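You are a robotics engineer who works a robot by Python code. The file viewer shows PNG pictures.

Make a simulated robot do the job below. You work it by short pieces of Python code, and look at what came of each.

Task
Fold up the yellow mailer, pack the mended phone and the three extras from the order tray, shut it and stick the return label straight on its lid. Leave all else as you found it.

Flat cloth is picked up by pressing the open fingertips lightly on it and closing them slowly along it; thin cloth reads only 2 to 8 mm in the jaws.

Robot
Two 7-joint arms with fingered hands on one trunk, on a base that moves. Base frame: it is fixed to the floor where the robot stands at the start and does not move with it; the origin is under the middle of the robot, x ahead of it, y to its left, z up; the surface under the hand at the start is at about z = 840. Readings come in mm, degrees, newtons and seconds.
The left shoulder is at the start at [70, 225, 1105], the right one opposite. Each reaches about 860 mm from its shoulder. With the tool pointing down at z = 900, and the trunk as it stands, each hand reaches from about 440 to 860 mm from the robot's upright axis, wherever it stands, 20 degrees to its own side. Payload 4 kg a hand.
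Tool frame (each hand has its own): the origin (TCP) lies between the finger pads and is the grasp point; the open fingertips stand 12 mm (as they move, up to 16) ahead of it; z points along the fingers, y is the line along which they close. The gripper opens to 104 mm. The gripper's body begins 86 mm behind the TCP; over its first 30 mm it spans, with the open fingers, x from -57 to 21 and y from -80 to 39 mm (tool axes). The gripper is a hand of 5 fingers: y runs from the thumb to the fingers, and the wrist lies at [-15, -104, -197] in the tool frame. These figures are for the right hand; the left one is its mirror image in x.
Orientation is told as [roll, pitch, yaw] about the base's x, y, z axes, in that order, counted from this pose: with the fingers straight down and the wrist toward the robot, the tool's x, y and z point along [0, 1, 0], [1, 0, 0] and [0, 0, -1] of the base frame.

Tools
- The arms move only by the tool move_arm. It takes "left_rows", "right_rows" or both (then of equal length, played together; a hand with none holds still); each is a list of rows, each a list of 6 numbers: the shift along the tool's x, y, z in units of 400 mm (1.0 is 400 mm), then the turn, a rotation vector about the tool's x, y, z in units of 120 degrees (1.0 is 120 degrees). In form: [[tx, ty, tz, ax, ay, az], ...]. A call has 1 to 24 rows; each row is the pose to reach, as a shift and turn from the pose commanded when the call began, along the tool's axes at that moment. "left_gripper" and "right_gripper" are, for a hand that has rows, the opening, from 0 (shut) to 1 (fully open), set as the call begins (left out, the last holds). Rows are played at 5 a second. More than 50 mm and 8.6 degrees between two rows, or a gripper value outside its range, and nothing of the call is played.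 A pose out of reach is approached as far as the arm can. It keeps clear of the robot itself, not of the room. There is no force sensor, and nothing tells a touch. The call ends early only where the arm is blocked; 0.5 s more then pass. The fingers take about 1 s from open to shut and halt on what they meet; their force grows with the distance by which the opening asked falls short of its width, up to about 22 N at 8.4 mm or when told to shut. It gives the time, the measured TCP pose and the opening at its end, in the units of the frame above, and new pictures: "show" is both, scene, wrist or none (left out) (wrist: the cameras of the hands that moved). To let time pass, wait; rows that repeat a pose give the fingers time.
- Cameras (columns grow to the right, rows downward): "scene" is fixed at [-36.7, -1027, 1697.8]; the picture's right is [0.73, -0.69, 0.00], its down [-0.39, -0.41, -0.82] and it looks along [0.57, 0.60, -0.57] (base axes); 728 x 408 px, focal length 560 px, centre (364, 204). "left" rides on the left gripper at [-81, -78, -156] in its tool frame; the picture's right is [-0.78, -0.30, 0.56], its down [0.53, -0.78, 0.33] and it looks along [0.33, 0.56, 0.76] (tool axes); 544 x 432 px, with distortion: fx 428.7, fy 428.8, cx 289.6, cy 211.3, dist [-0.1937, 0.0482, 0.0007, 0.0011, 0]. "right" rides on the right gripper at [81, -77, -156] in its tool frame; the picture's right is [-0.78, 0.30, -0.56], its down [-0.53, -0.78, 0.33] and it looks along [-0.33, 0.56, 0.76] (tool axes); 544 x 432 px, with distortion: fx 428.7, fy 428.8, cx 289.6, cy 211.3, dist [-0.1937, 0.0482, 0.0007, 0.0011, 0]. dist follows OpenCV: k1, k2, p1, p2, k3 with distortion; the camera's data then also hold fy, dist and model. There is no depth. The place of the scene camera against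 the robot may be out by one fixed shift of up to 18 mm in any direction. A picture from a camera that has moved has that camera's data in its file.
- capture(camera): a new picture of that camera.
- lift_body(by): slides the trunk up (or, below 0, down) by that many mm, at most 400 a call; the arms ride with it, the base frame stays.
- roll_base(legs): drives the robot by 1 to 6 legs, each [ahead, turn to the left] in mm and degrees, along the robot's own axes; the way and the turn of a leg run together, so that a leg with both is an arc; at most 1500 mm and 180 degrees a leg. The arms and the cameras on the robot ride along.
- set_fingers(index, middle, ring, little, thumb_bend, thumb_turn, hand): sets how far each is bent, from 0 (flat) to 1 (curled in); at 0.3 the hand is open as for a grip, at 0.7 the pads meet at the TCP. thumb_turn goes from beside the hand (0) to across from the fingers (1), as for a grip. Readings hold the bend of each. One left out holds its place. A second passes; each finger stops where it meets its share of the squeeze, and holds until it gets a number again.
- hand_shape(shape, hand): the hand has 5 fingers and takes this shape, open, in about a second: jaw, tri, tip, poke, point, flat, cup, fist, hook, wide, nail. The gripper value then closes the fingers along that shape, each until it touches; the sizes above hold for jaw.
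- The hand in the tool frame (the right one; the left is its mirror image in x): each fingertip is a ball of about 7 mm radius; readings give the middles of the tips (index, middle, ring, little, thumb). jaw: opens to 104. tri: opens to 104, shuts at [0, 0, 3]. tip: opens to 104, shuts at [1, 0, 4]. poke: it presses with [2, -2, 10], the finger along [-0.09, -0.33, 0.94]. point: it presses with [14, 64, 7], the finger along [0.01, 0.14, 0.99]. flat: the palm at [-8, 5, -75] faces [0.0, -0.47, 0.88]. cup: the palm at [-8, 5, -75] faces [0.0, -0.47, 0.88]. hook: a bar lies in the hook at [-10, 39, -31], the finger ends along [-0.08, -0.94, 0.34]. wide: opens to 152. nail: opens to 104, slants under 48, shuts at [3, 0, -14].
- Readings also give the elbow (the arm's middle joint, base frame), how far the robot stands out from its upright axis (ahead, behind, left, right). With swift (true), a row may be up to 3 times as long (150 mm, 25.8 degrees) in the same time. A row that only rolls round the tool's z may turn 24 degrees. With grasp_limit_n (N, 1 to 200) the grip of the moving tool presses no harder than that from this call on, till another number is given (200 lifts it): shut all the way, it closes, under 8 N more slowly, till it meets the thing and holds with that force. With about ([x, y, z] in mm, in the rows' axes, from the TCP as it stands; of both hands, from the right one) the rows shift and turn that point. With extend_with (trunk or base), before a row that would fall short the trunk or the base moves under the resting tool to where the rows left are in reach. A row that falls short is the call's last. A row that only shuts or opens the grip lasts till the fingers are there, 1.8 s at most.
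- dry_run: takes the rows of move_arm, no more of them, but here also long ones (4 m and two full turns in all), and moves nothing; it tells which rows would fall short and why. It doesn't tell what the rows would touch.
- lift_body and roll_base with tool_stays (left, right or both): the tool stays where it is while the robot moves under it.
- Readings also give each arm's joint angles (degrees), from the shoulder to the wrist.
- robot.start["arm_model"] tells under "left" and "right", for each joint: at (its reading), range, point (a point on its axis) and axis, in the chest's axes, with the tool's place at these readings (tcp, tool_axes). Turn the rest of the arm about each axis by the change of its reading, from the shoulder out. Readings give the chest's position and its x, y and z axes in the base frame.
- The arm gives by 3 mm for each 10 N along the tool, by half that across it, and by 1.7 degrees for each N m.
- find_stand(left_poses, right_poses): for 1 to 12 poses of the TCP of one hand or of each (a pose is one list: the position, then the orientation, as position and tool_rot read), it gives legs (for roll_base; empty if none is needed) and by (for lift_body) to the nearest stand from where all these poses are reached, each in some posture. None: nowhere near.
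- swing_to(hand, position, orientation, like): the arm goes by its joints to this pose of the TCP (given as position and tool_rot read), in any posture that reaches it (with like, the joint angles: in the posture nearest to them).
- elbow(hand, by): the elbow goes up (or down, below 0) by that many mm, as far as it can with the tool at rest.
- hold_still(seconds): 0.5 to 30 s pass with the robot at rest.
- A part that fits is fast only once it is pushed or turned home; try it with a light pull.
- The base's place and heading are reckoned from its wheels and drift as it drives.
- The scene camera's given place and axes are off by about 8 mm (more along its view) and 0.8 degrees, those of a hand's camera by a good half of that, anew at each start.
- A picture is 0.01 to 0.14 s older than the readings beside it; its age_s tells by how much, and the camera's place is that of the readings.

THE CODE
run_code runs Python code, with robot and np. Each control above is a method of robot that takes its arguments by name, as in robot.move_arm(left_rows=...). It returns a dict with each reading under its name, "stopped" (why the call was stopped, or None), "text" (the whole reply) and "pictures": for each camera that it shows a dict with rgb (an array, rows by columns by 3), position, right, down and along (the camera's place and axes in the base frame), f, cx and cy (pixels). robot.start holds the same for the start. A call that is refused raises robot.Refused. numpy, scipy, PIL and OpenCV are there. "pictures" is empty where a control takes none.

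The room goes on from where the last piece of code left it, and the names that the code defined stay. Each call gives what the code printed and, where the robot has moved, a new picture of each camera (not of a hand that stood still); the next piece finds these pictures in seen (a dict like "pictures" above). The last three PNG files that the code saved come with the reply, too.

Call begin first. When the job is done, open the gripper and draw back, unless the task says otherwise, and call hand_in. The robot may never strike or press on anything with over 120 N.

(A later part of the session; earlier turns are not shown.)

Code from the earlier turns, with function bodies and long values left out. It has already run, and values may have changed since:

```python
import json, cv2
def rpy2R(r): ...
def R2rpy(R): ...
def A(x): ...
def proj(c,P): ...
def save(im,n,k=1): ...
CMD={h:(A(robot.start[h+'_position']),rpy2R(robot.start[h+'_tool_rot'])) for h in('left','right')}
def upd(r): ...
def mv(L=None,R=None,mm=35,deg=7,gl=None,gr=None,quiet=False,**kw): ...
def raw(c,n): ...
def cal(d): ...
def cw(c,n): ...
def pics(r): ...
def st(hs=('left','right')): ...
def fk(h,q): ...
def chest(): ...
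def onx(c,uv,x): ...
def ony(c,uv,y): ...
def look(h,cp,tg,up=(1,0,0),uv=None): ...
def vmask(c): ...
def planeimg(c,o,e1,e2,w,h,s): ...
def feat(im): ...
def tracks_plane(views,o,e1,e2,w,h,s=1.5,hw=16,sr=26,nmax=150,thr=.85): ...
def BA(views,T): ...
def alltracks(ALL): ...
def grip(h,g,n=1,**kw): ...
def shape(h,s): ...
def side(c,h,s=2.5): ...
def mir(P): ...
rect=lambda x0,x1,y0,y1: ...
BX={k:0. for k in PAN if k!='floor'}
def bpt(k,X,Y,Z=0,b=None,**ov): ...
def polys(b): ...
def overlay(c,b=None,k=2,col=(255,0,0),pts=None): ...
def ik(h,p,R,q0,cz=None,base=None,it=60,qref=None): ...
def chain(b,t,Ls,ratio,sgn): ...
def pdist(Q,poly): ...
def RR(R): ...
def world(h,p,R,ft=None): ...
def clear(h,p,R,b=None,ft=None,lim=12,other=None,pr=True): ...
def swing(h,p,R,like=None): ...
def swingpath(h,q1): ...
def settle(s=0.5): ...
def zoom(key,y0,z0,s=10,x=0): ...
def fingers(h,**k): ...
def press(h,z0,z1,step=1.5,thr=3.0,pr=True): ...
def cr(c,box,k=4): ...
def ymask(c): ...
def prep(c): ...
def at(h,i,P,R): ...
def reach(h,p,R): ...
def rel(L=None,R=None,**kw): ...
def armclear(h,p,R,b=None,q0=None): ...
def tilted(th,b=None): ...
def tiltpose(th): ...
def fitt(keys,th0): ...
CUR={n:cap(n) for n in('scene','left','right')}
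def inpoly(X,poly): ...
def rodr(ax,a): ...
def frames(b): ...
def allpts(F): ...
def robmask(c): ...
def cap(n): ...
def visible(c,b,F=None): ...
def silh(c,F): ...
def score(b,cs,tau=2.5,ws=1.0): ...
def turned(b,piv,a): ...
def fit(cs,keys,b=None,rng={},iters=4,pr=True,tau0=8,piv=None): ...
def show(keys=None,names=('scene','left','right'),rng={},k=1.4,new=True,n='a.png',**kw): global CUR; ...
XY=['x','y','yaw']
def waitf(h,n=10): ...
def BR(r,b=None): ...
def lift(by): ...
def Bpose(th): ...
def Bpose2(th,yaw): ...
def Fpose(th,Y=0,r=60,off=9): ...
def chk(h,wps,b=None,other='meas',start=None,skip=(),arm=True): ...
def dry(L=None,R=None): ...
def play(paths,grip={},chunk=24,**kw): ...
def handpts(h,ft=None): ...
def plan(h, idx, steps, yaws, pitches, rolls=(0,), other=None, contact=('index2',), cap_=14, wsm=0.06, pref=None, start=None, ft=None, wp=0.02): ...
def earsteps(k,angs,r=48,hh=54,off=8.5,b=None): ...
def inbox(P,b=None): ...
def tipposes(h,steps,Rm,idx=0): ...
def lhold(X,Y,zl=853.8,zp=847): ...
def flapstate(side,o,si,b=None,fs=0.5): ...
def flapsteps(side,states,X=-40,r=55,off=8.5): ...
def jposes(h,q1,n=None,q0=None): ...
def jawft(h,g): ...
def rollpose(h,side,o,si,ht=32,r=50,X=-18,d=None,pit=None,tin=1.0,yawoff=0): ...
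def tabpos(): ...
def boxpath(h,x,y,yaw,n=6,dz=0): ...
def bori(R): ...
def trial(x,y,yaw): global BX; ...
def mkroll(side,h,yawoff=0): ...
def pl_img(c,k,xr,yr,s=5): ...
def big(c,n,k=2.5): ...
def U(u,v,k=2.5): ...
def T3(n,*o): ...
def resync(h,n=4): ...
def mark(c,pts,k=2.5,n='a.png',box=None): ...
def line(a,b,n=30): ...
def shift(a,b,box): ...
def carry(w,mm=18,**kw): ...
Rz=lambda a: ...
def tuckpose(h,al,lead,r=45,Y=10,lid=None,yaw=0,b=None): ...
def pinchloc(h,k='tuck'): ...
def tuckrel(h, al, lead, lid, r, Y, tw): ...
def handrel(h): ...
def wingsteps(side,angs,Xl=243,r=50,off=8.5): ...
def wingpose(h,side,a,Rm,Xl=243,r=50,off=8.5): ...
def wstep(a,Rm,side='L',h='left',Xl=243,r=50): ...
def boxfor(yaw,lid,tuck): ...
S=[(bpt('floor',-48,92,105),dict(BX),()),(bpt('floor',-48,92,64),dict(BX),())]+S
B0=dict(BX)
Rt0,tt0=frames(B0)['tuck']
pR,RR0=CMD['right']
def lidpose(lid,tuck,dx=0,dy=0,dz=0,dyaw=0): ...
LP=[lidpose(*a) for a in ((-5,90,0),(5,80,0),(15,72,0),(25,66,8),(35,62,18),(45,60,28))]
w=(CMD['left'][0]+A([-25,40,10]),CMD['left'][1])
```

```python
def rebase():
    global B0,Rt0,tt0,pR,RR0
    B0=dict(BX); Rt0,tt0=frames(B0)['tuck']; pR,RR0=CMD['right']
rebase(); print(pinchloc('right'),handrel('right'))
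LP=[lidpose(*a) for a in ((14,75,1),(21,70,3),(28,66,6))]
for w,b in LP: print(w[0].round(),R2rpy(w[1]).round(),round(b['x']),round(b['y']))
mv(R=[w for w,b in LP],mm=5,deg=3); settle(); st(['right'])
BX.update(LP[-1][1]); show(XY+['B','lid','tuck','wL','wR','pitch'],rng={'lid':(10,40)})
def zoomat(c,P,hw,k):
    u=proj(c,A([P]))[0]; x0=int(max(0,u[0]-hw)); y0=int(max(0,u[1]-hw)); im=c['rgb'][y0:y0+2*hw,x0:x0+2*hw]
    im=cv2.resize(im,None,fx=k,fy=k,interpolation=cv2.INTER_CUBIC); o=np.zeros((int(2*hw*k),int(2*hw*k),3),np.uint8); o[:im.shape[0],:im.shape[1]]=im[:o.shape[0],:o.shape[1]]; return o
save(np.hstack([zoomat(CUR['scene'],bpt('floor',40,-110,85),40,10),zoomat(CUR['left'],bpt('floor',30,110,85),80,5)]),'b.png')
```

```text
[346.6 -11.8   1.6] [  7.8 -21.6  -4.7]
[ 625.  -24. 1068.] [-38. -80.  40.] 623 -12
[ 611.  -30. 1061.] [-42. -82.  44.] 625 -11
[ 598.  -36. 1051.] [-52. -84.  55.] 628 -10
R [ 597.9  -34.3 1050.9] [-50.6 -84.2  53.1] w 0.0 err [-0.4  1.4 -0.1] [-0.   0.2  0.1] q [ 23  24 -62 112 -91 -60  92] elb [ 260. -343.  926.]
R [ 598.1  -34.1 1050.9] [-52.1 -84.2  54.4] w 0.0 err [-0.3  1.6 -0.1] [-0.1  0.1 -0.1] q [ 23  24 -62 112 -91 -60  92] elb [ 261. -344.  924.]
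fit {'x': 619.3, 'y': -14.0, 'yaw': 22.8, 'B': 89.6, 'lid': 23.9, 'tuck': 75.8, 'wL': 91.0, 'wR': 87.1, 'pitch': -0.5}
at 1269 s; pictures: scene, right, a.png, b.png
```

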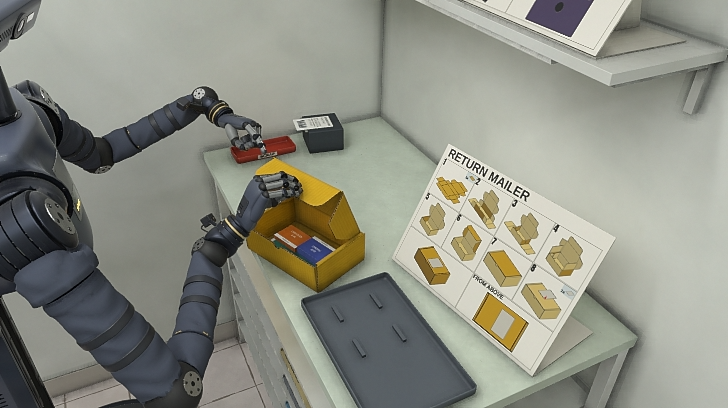

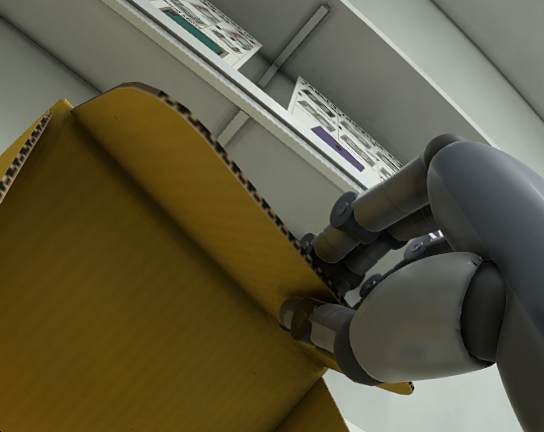

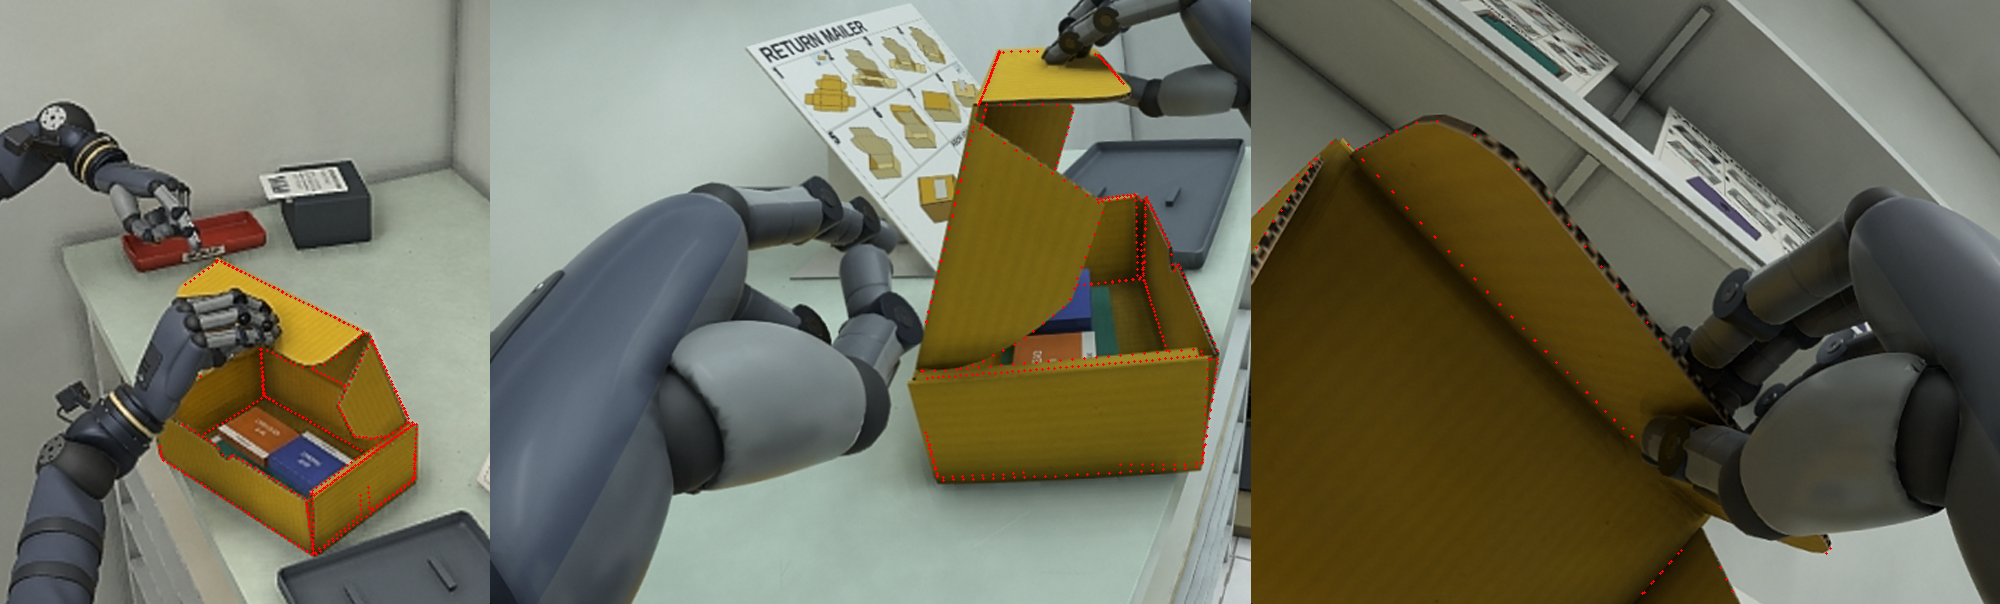

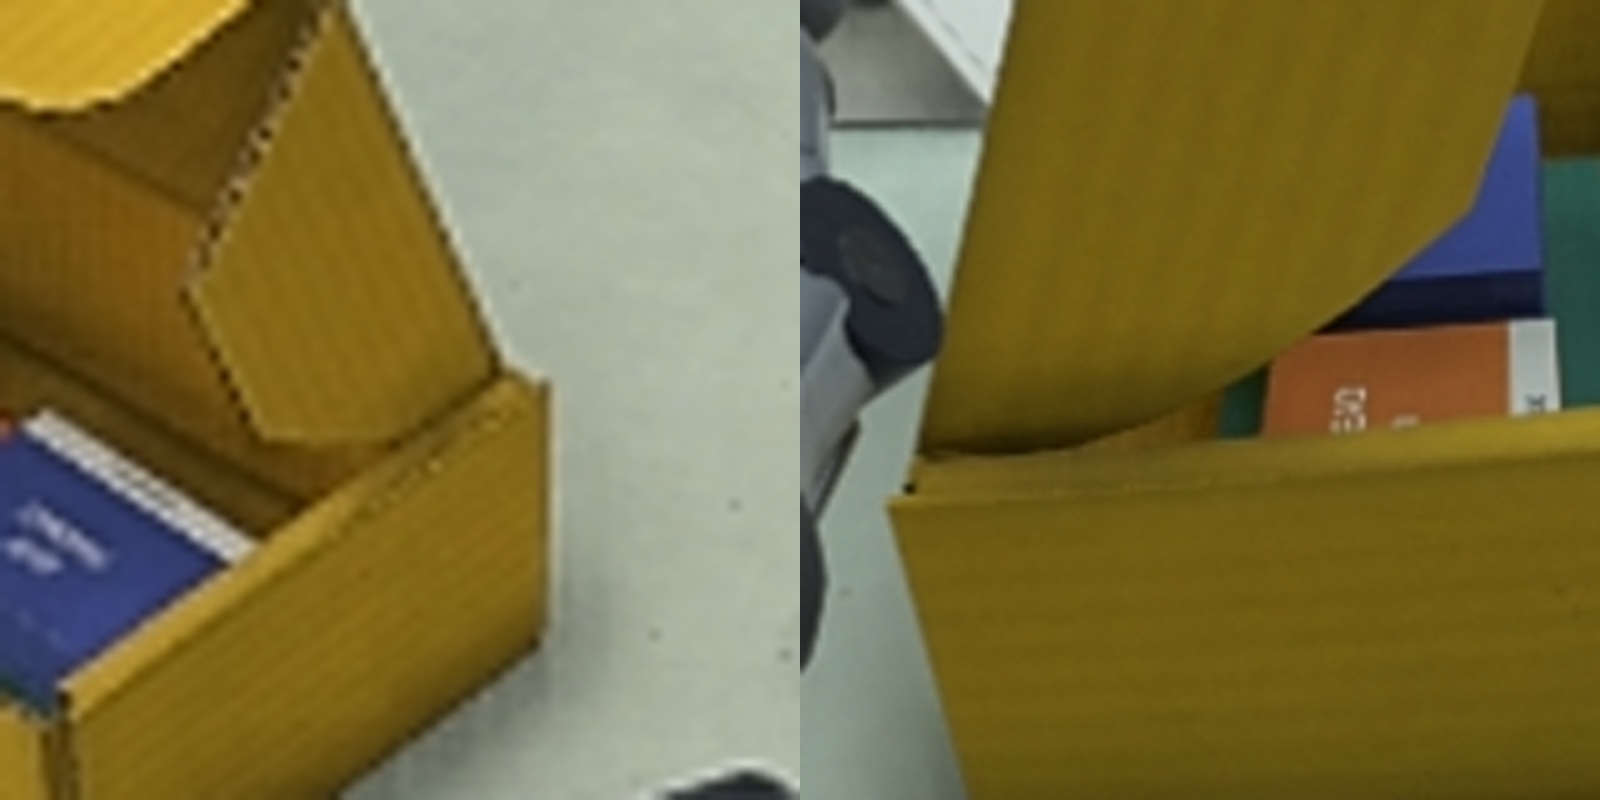

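```python
BX.update(pitch=0); rebase(); print(pinchloc('right'),handrel('right'))
LP=[lidpose(*a) for a in ((32,77,3),(40,77,6),(48,77,10))]
for w,b in LP:
    print(w[0].round(),R2rpy(w[1]).round(),round(b['x']),round(b['y'])); clear('right',*w,b=b,other=CMD['left'],lim=15)
chk('right',[w for w,b in LP],skip=('tuck',))
if dry(R=[w for w,b in LP]):
    mv(R=[w for w,b in LP[:2]],mm=5,deg=3); settle(); st(['right'])
    BX.update(LP[1][1]); show(XY+['B','lid','tuck','wL','wR','pitch'],rng={'lid':(20,50)})
    save(np.hstack([zoomat(CUR['scene'],bpt('floor',20,-110,85),40,10),zoomat(CUR['left'],bpt('floor',10,110,85),80,5)]),'b.png')
```

```text
[346.2 -11.4   0.8] [ 13.6 -20.1  -5.6]
[ 585.  -41. 1034.] [-167.  -85.  169.] 622 -13
   r [ 585.3  -41.2 1034. ] tuck/thumb2:-3
[ 574.  -46. 1016.] [ 173.  -77. -171.] 625 -12
   r [ 574.5  -45.7 1015.8] tuck/thumb2:-3
[567. -49. 996.] [ 167.  -69. -166.] 629 -10
   r [567.1 -48.8 995.8] tuck/thumb2:-3
chk r  ikerr 0 elbv -313 q [  23   19  -69   84 -121  -88  126]
dry: every row is in reach
R [ 573.5  -44.5 1015.5] [ 172.2  -77.  -170.5] w 0.0 err [-1.   1.2 -0.3] [ 0.1 -0.2 -0.2] q [  23   22  -68   95 -114  -78  117] elb [ 260. -330.  918.]
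R [ 573.5  -44.7 1015.5] [ 171.8  -77.  -169.9] w 0.0 err [-0.9  1.  -0.3] [ 0.2 -0.1 -0. ] q [  23   22  -68   95 -114  -78  117] elb [ 260. -330.  918.]
fit {'x': 619.6, 'y': -14.2, 'yaw': 23.1, 'B': 90.4, 'lid': 36.9, 'tuck': 81.5, 'wL': 90.5, 'wR': 90.4, 'pitch': -0.5}
at 1272 s; pictures: scene, right, a.png, b.png
```

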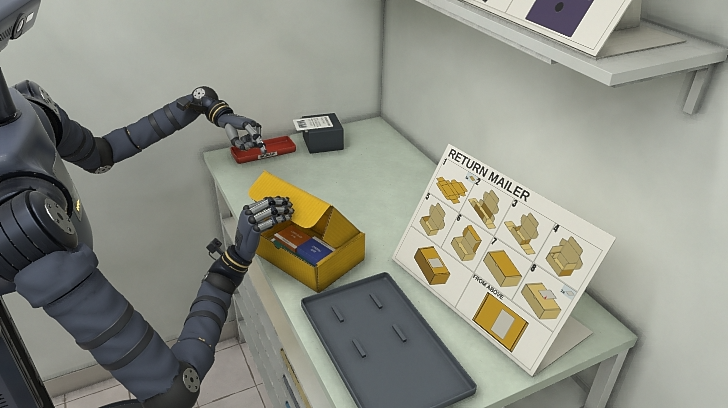

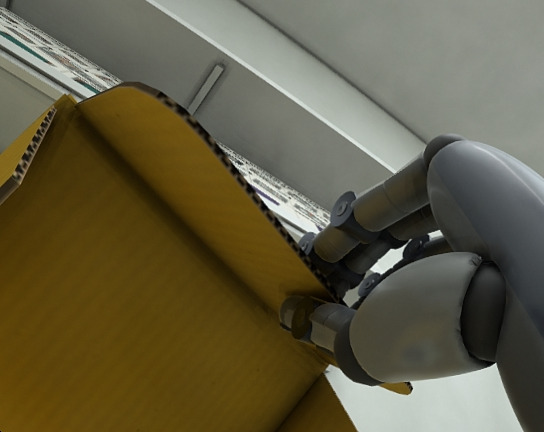

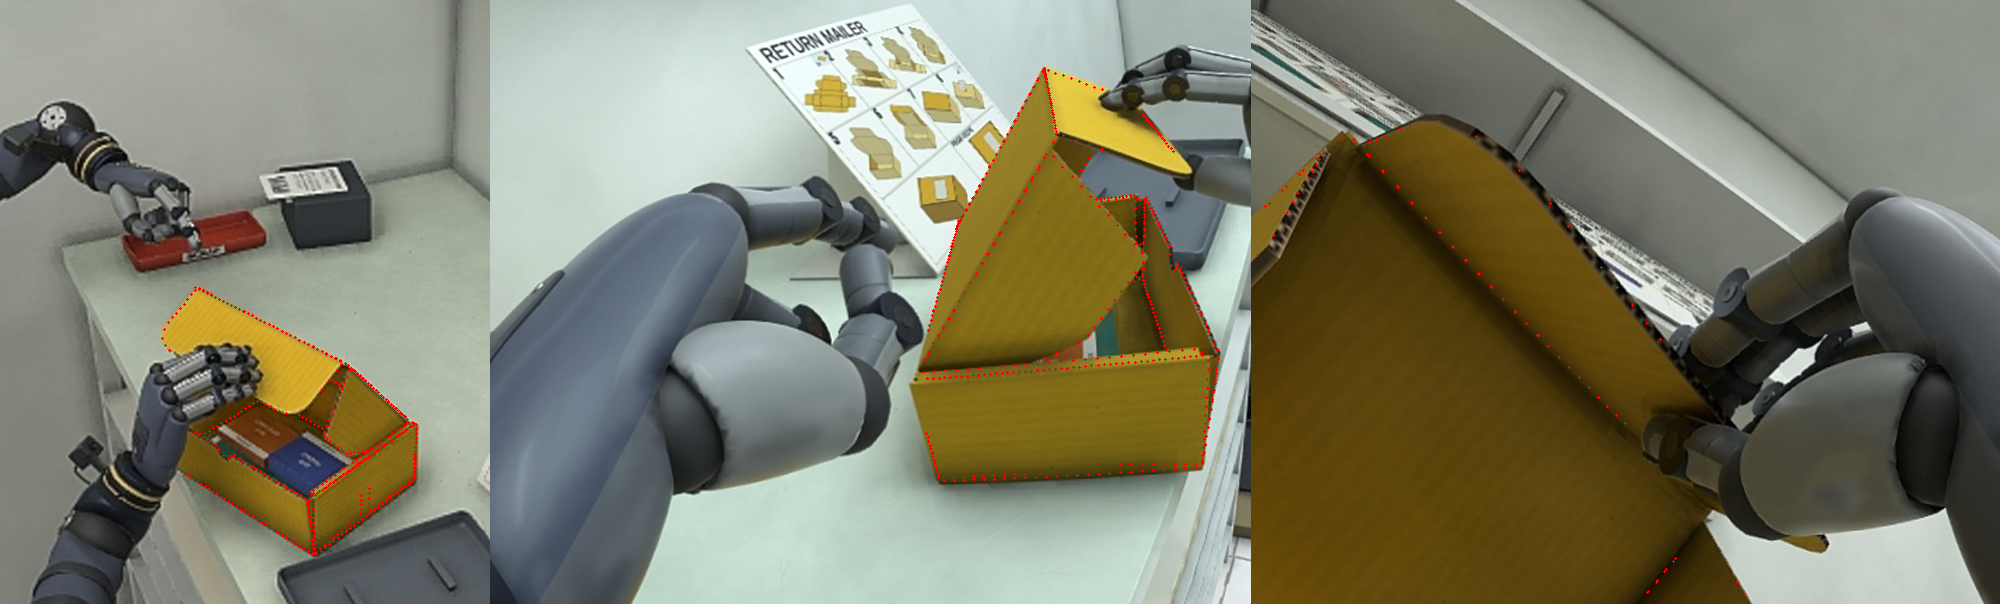

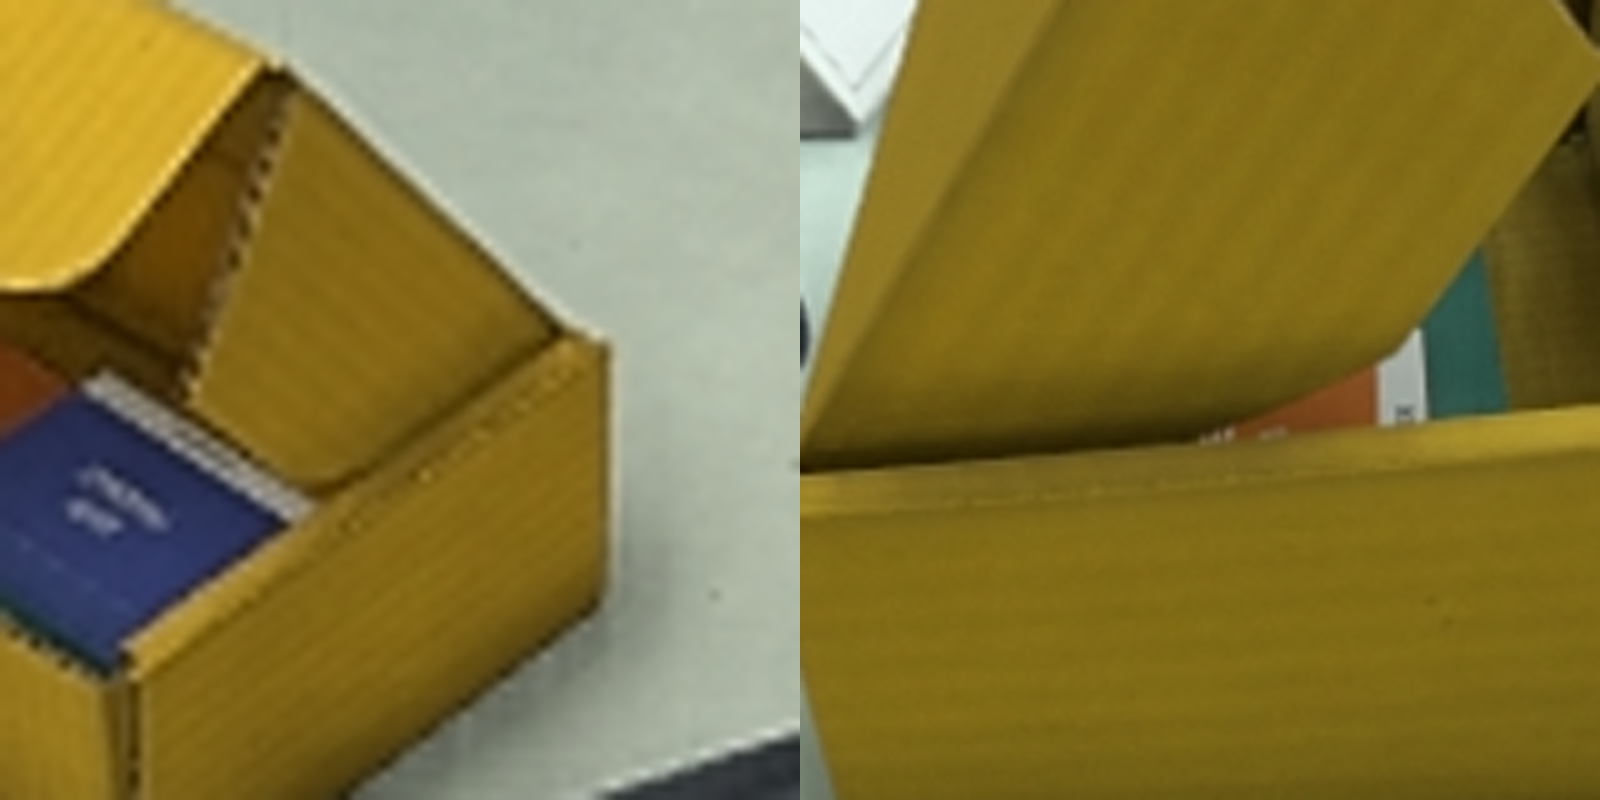

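```python
BX.update(pitch=0); rebase()
LP=[lidpose(*a) for a in ((43,81,2),(48,80,4))]
if dry(R=[w for w,b in LP]):
    mv(R=[w for w,b in LP],mm=5,deg=3); settle(); st(['right'])
    BX.update(LP[1][1]); show(XY+['B','lid','tuck','wL','wR'],rng={'lid':(30,60)})
def lidsteps(angs,X=262,Y=25,off=8.3,tuck=None):
    out=[]
    for a in angs:
        bb=dict(BX,lid=max(a,BX['lid']))
        if tuck: bb['tuck']=tuck
        out.append((bpt('lid',X,Y,-off,b=dict(bb,lid=a)),bb,('lid',)))
    return out
PLd=plan('left',0,lidsteps([35,BX['lid'],55,63,75,90],tuck=90),yaws=range(-100,-19,10),pitches=range(-40,21,10),rolls=(-30,-15,0,15),other=CMD['right'],pref=(-15,-20,-70))
```

```text
dry: every row is in reach
R [561.3 -49.7 990.6] [ 166.7  -67.5 -165.1] w 0.0 err [-1.4  1.1  0.8] [ 0.  -0.2 -0.1] q [  23   18  -70   82 -122  -90  127] elb [ 263. -308.  912.]
R [561.3 -49.7 990.6] [ 166.7  -67.6 -165.2] w 0.0 err [-1.4  1.1  0.8] [ 0.  -0.1 -0.2] q [  23   18  -70   82 -122  -90  127] elb [ 263. -308.  912.]
fit {'x': 622.8, 'y': -11.3, 'yaw': 23.1, 'B': 91.0, 'lid': 47.0, 'tuck': 80.3, 'wL': 91.1, 'wR': 91.9}
0 (-15, 10, -70) [ 597   74 1020]  |q [ 62  27 -44  93  74 -92  10] e 0 [ 400  361 1073]
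1 (-15, 10, -70) [ 580   67 1006] lid/index2:-0 |q [ 59  27 -45  97  73 -91  13] e 0 [ 393  364 1062]
2 (-15, 10, -70) [571  63 994] lid/index2:-0 |q [ 57  28 -45  99  72 -90  14] e 0 [ 387  366 1054]
3 (-15, 10, -70) [563  60 982] lid/index2:-0 |q [ 55  28 -46 101  71 -89  15] e 0 [ 382  368 1047]
4 (-15, 10, -70) [554  56 961] lid/index2:-0 |q [ 53  29 -47 102  69 -87  15] e 0 [ 373  370 1036]
5 (-15, 10, -70) [550  54 933] lid/index2:-0 |q [ 50  29 -48 102  67 -84  14] e 0 [ 363  372 1023]
at 1274 s; pictures: scene, right, a.png
```

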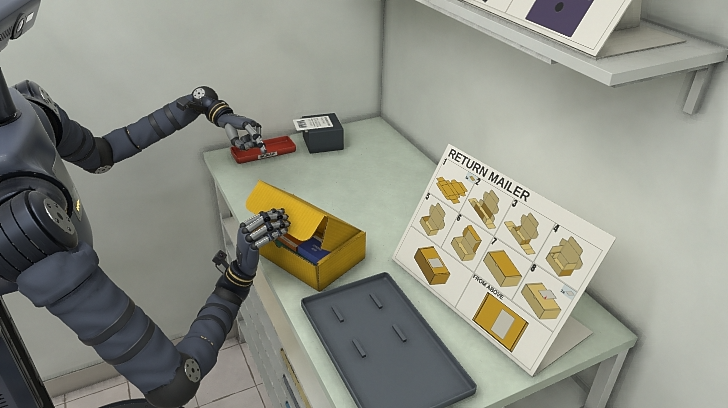

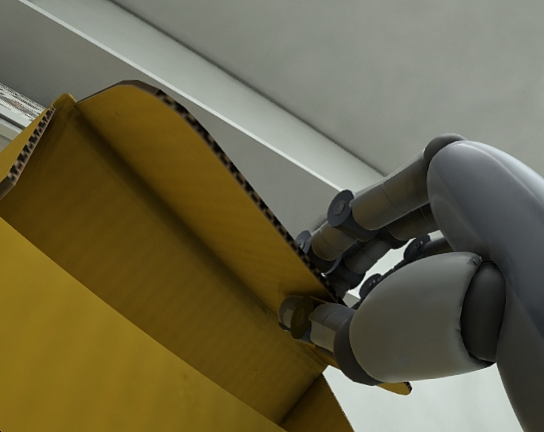

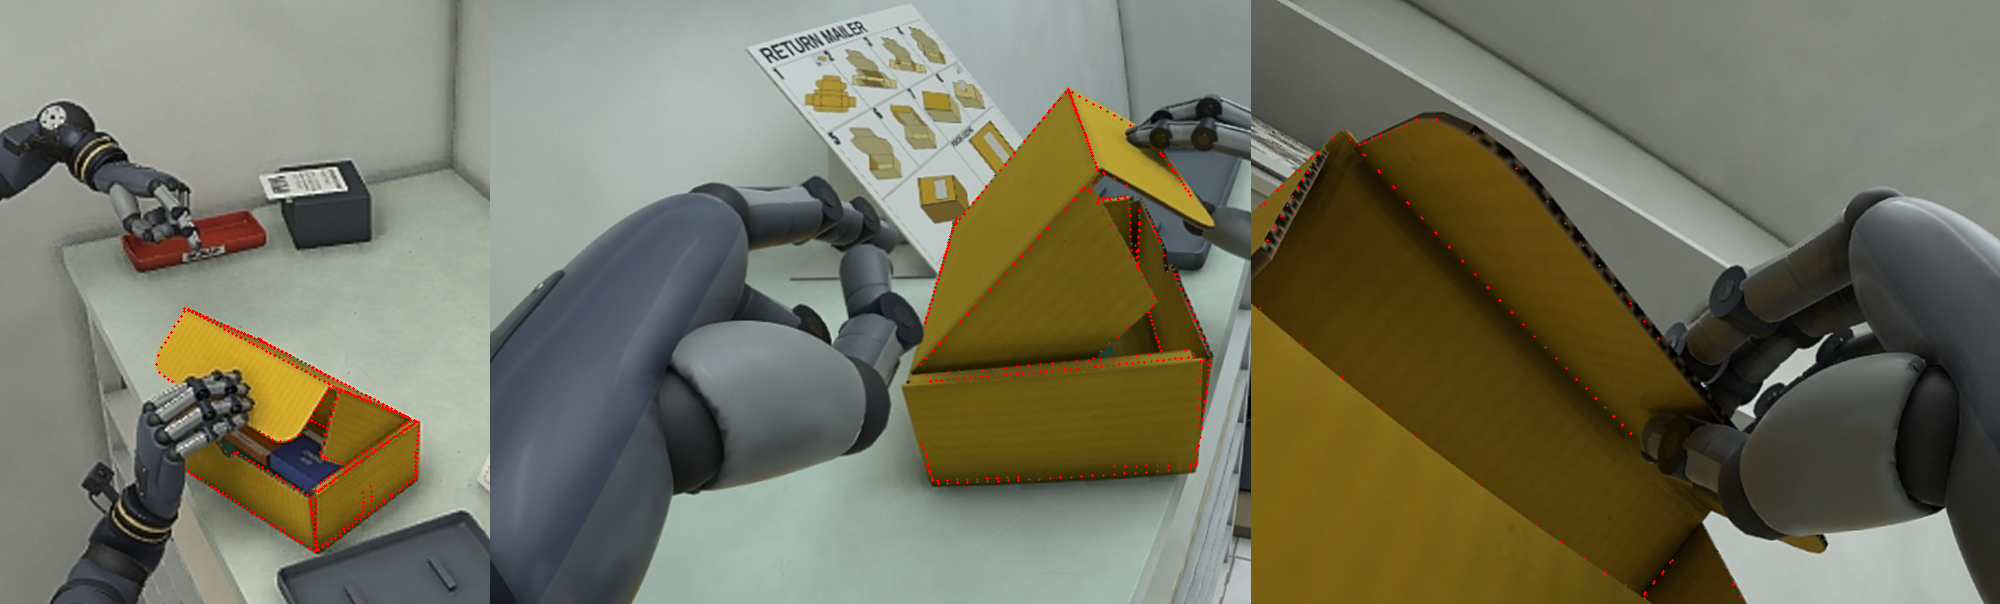

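```python
ap=[(A([575,190,1060]),PLd[0][1]),(PLd[0][0]+A([0,20,25]),PLd[0][1]),PLd[0]]
chk('left',ap)
if dry(L=ap+PLd[1:]):
    mv(L=ap,mm=20); settle(); resync('left',2)
    show(XY+['B','lid','tuck'],n='b.png')
    RL=PLd[0][1]
    def lidtip(a,X=262,Y=25,off=8.3): return at('left',0,bpt('lid',X,Y,-off,lid=a),RL)
    mv(L=lidtip(BX['lid']+0.5),mm=5); settle(); st()
    show(XY+['B','lid','tuck'])
```

```text
chk l  ikerr 0 elbv 457 q [ 61  26 -42  93  73 -93  10]
dry: every row is in reach
L [ 596.    74.2 1022.3] [-15.1  10.1 -46.8] w 95.8 err [-1.  -0.2  2.8] [0.  0.1 0.1] q [ 61  25 -42  93  72 -94  10] elb [ 404.  356. 1069.]
resync left [-0.  -0.6  1.3] [0.9 0.5 0.5] [0.  0.1 0.1]
fit {'x': 626.6, 'y': -11.1, 'yaw': 23.5, 'B': 91.0, 'lid': 49.0, 'tuck': 74.9}
L [ 581.3   68.2 1003.4] [-15.   10.  -46.8] w 95.8 err [0.4 2.1 1.1] [ 0.  -0.   0.1] q [ 58  26 -43  97  71 -92  12] elb [ 392.  361. 1055.]
L [ 580.9   67.7 1003.5] [-15.1  10.  -46.7] w 95.8 err [0.  1.6 1.2] [-0.1  0.1  0.2] q [ 58  26 -43  97  71 -92  12] elb [ 392.  361. 1055.]
R [562.5 -49.9 989.1] [ 166.8  -67.8 -165.3] w 0.2 err [-0.1  0.9 -0.7] [-0.1  0.1 -0.2] q [  23   18  -70   82 -122  -90  127] elb [ 265. -311.  913.]
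fit {'x': 627.5, 'y': -11.4, 'yaw': 23.5, 'B': 91.4, 'lid': 48.2, 'tuck': 75.6}
at 1284 s; pictures: scene, left, b.png, a.png
```

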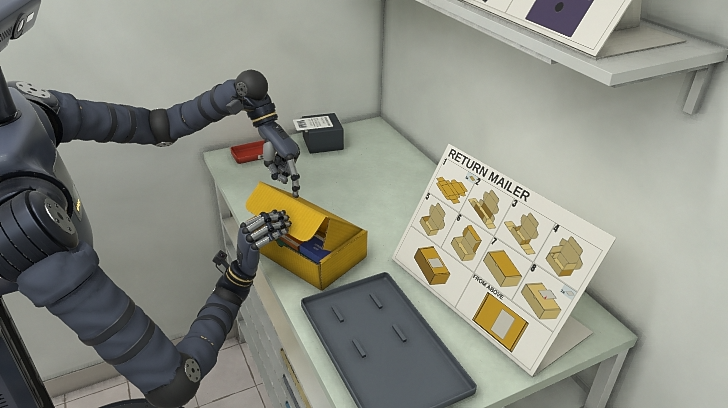

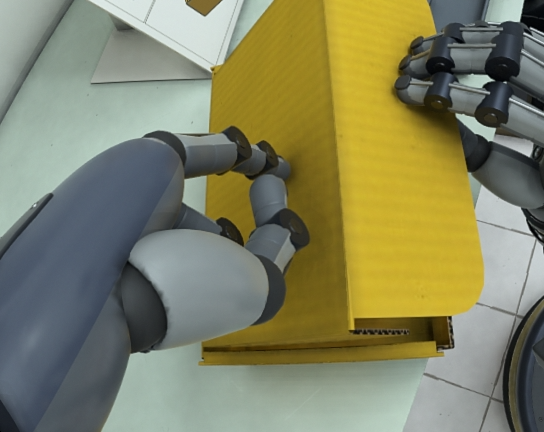

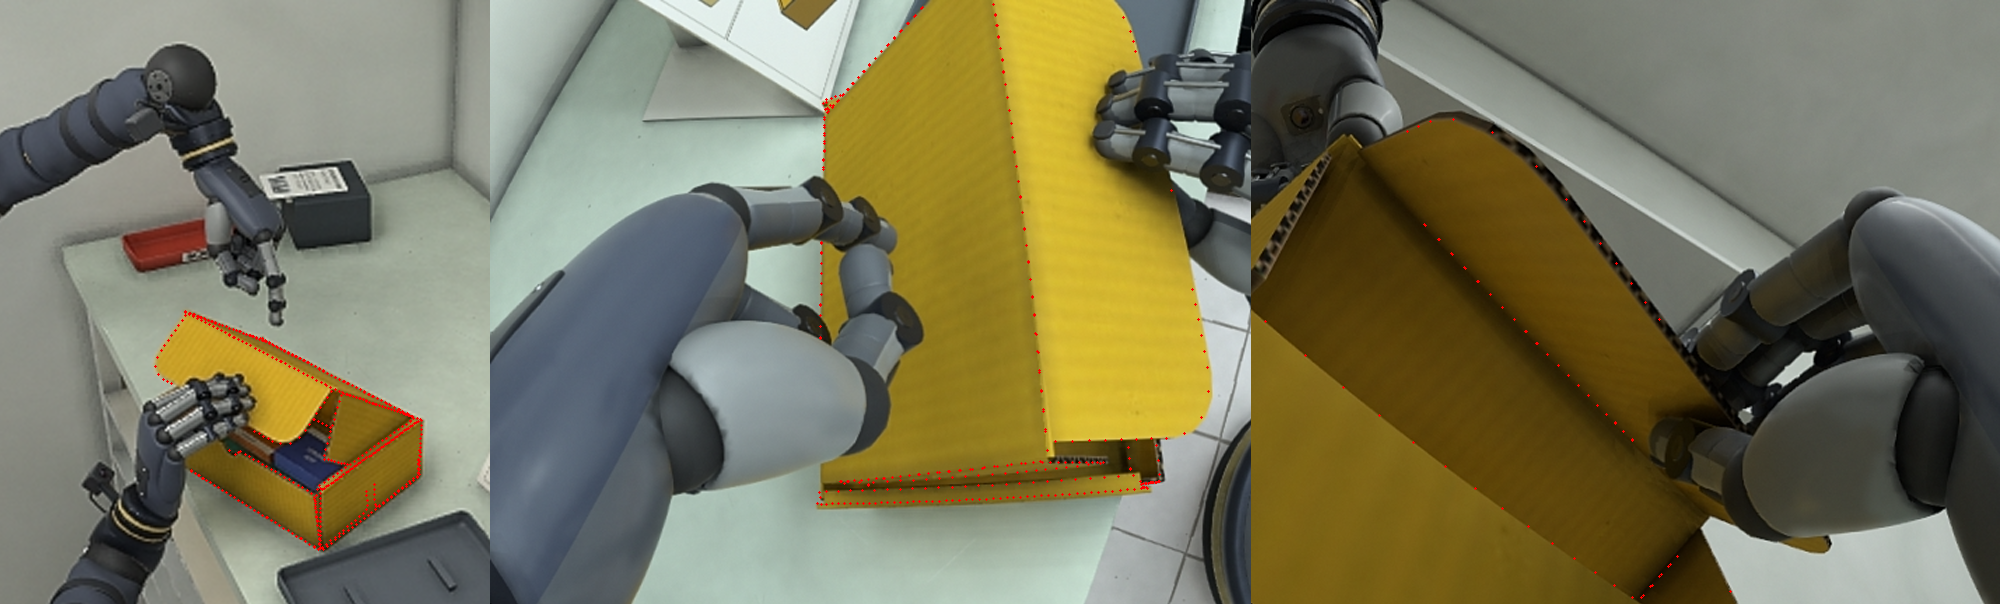

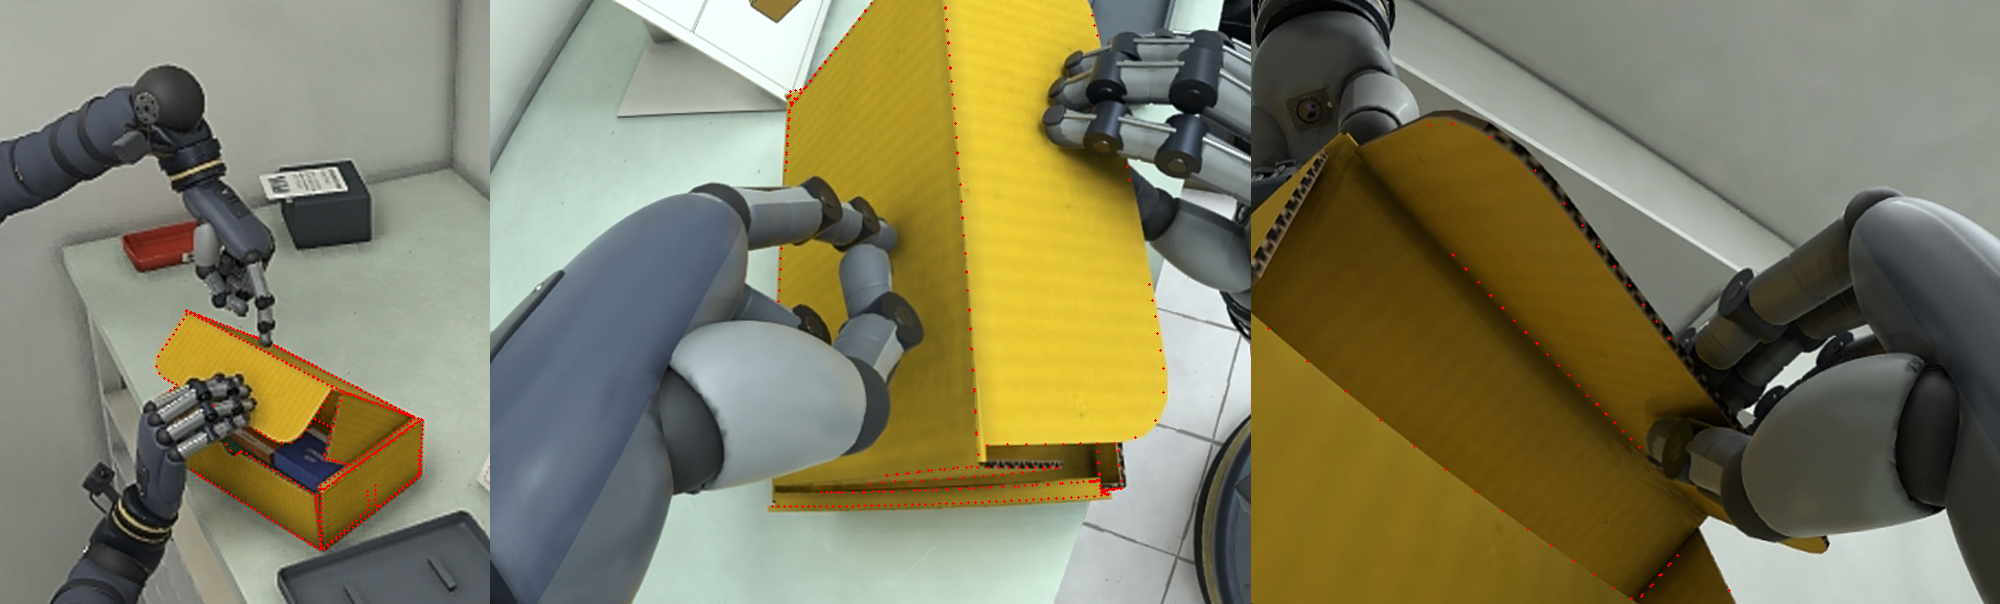

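```python
p,R=CMD['right']
for g in (0.3,0.45): clear('right',p,R,ft=jawft('right',g),lim=20,b=dict(BX,tuck=66))
grip('right',0.2,n=3); grip('right',0.35,n=3); settle(1)
show(XY+['B','lid','tuck'],rng={'tuck':(55,85),'lid':(35,55)})
p,R=CMD['right']
Rt,_=frames(BX)['tuck']; dtk=Rt[:,0]
w=[(p+dtk*25+A([0,0,3]),R),(p+dtk*45+A([-10,-10,5]),R)]
chk('right',w); dry(R=w); print(w[-1][0])
```

```text
   r [562.6 -50.8 989.8] F/thumb0:5 tuck/index2:5
   r [562.6 -50.8 989.8] F/thumb0:2 tuck/index2:13
fit {'x': 626.9, 'y': -11.6, 'yaw': 23.6, 'B': 91.1, 'lid': 48.3, 'tuck': 74.5}
chk r F/thumb0:9@[553 -55 984] | tuck/index2:14@[553 -55 984] ikerr 0 elbv -315 q [  18   23  -71   87 -125  -94  127]
dry: every row is in reach
[518.4 -75.7 969.7]
at 1289 s; pictures: scene, right, a.png
```

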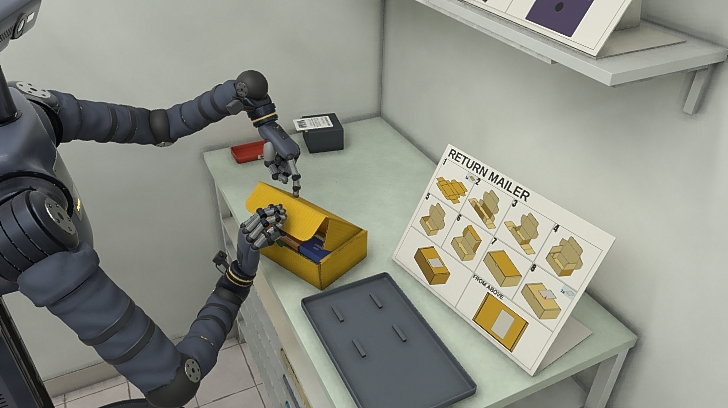

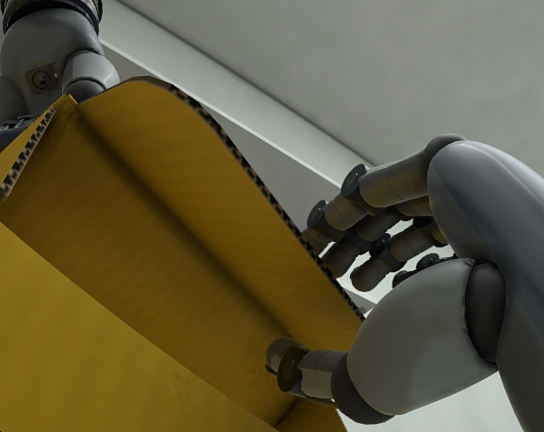

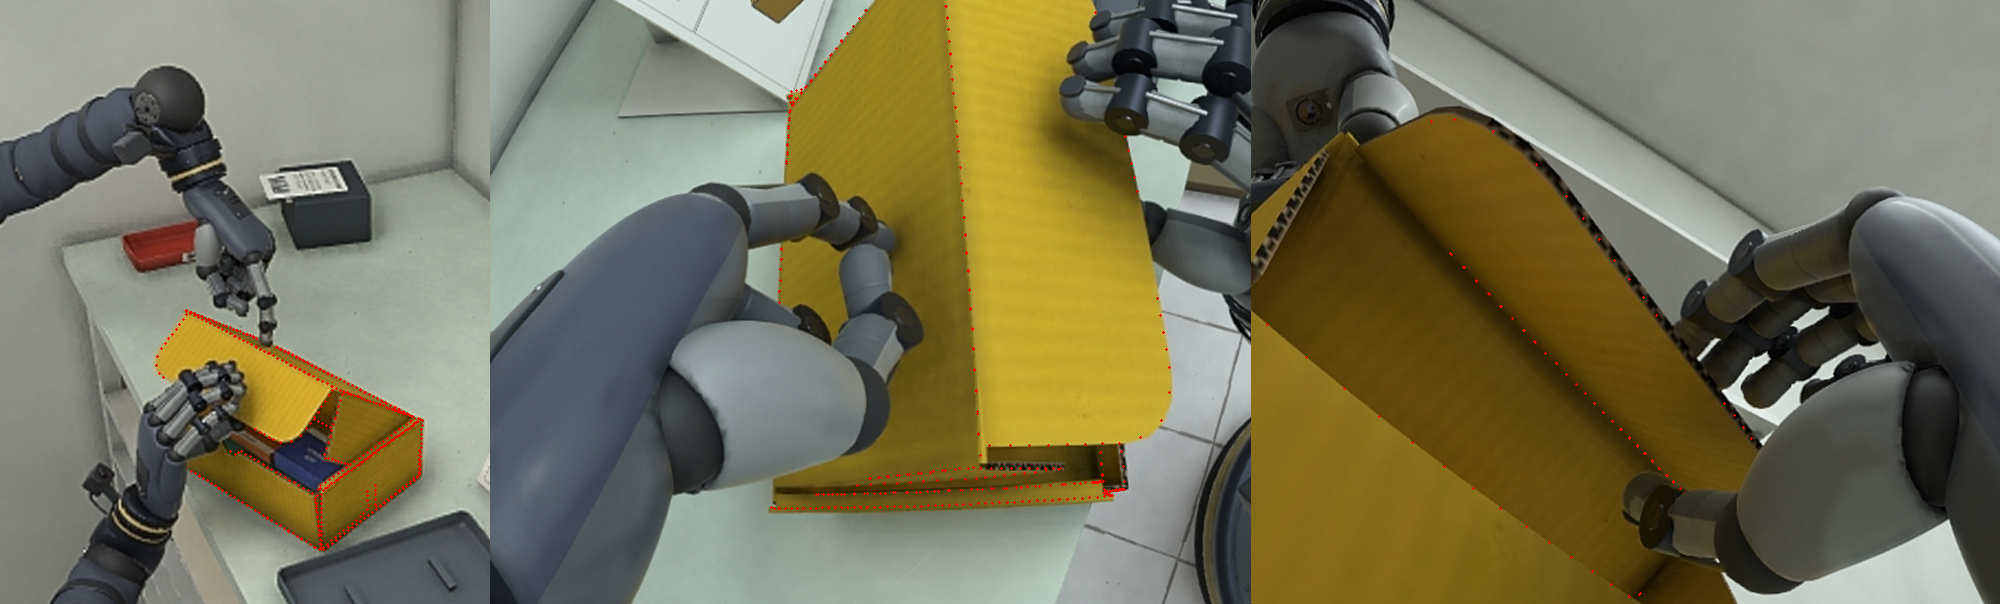

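```python
mv(R=w,mm=10); settle()
w2=[(A([505,-110,985]),rpy2R([0,-85,15])),(A([510,-150,1000]),rpy2R([0,-55,30]))]
chk('right',w2); 
if dry(R=w2):
    carry(w2,mm=20); shape('right','point'); waitf('right'); st()
    show(XY+['B','F','lid','tuck'])
```

```text
R [519.9 -75.2 968.8] [ 166.7  -67.9 -165.3] w 35.7 err [ 1.5  0.5 -0.9] [-0.1  0.2 -0.3] q [  18   23  -72   87 -125  -94  127] elb [ 238. -335.  911.]
chk r  ikerr 0 elbv -359 q [ 25  74 -65 138 -60 -38 114]
dry: every row is in reach
R [ 505.1 -109.5  984.4] [  1.7 -84.7  13.1] w 35.7 err [ 0.1  0.5 -0.6] [ 0.1  0.3 -0.2] q [  14   47  -71  120 -103  -68  120] elb [ 196. -458.  972.]
R [ 508.9 -149.   999.1] [  0.5 -54.7  29.6] w 35.7 err [-1.1  1.  -0.9] [0.1 0.4 0. ] q [ 24  74 -64 138 -59 -38 113] elb [ 181. -536. 1111.]
right point [[14.1, 61.6, 0.5], [-10.4, -7.4, -56.5], [-25.2, -10.6, -62.4], [-37.2, -9.4, -67.5], [19.0, 31.1, -27.4]]
L [ 581.    66.9 1003. ] [-15.    9.7 -46.6] w 0.0 err [0.1 0.8 0.7] [-0.2 -0.2  0.3] q [ 57  26 -42  97  71 -92  12] elb [ 392.  361. 1051.]
R [ 509.2 -148.9  999.1] [  0.2 -54.8  29.5] w 96.0 err [-0.8  1.1 -0.9] [ 0.   0.2 -0.3] q [ 24  74 -64 138 -60 -38 113] elb [ 186. -541. 1107.]
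fit {'x': 628.6, 'y': -9.0, 'yaw': 23.7, 'B': 91.8, 'F': 82.9, 'lid': 48.1, 'tuck': 72.2}
at 1298 s; pictures: scene, right, left, a.png
```

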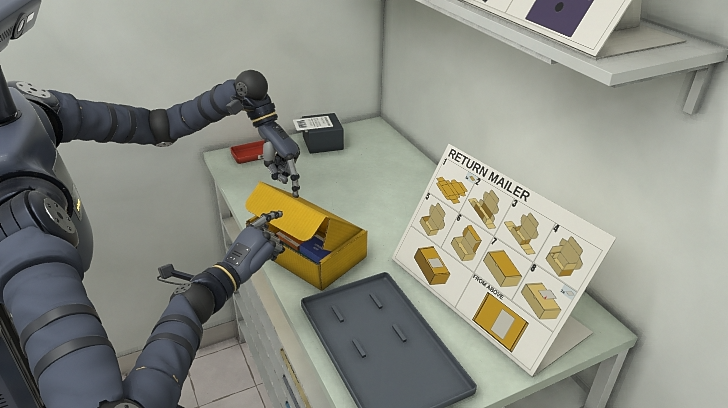

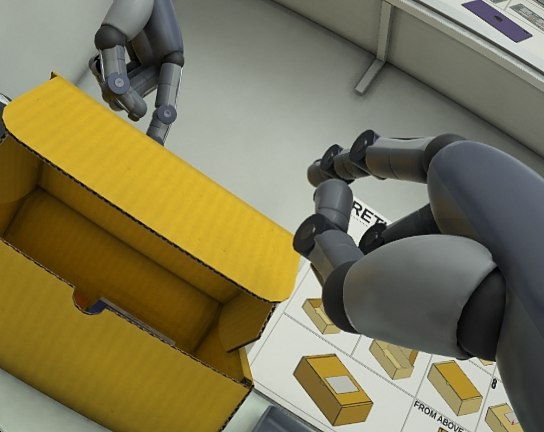

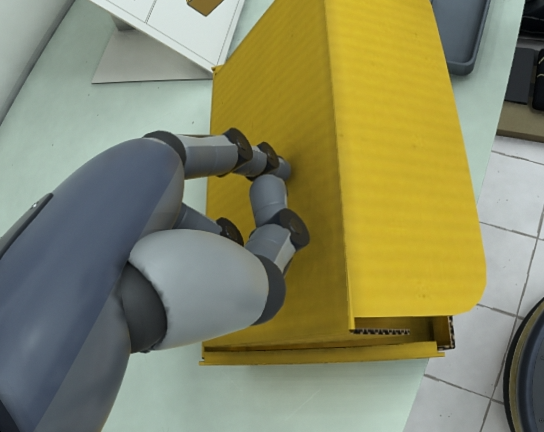

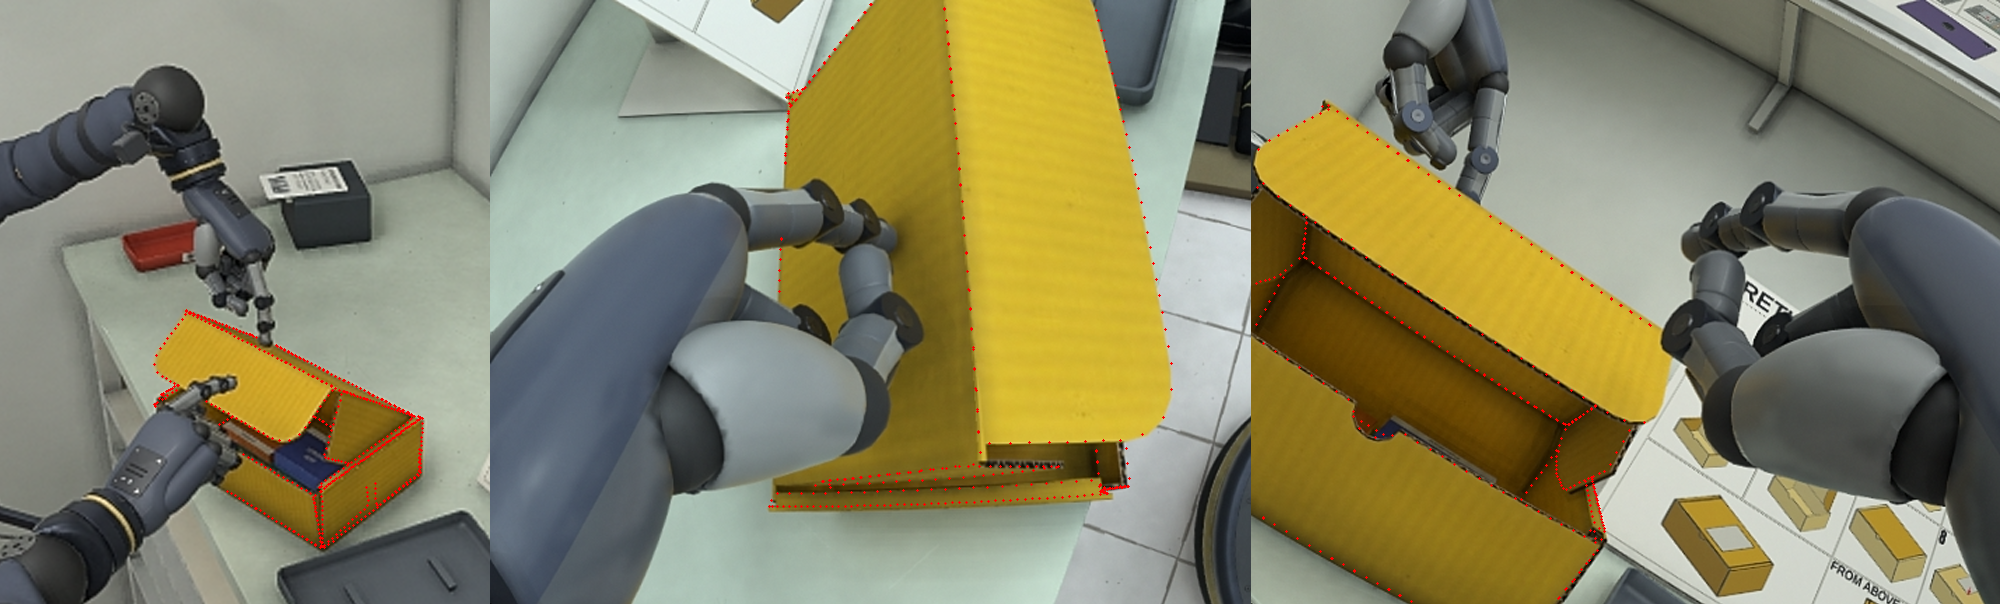

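```python
upd(robot.elbow(hand='right',by=-150)); st(['right'])
BX['F']=84.5
def tucktip(b):
    q=inbox(bpt('tuck',374.5,0,0,b=b),b); f=inbox(bpt('F',-154.5,40,0,b=b),b); return (q-f)[[0,2]].round(1)
TS=[(48,72,22),(48,72,8.3),(52,82,8.3),(56,92,8.3),(59,99,8.3),(62,99,8.3),(66,98,8.3)]
S=[]
for l,t,off in TS:
    b=dict(BX,lid=l,tuck=t); print(l,t,tucktip(b)); S.append((bpt('tuck',303+46,0,-off,b=b),b,('tuck',)))
PT=plan('right',0,S,yaws=range(0,81,10),pitches=range(-60,1,10),rolls=(-15,0,15,30),other=lidtip(58),pref=(0,-30,40))
```

```text
R [ 509.2 -147.5 1000.8] [  0.2 -54.8  29.5] w 96.0 err [-0.8  2.5  0.8] [ 0.   0.2 -0.3] q [-18  43 -10 138   6 -15  31] elb [  76. -448.  966.]
48 72 [-16.   58.1]
48 72 [-16.   58.1]
52 82 [-11.5  36.3]
56 92 [-3.5 17.1]
59 99 [3.8 5.1]
62 99 [ 3.7 -3. ]
66 98 [  3.1 -13.6]
0 (0, -30, 40) [ 535 -100  980] tuck/index2:14 |q [ 65  65 -81 120 100 -18 -28] e 0 [ 274 -517 1141]
1 (0, -30, 40) [541 -97 968] tuck/index2:0 |q [ 64  64 -82 118 101 -17 -30] e 0 [ 279 -513 1135]
2 (0, -30, 40) [540 -97 950] tuck/index2:0 |q [ 61  63 -82 117 102 -16 -34] e 0 [ 279 -511 1127]
3 (0, -30, 40) [542 -96 933] tuck/index2:0 |q [ 59  62 -81 115 104 -15 -38] e 0 [ 280 -508 1117]
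4 (0, -40, 40) [547 -90 913] tuck/index2:0 |q [ 34  57 -58 110 128 -18 -74] e 0 [ 247 -493 1048]
5 (0, -40, 40) [546 -90 905] tuck/index2:-0 |q [ 32  56 -57 109 129 -18 -76] e 0 [ 244 -491 1043]
6 (0, -40, 40) [544 -91 894] tuck/index2:-0 F/index2:9 |q [ 30  56 -56 108 130 -19 -78] e 0 [ 240 -489 1036]
at 1300 s; pictures: scene, left
```

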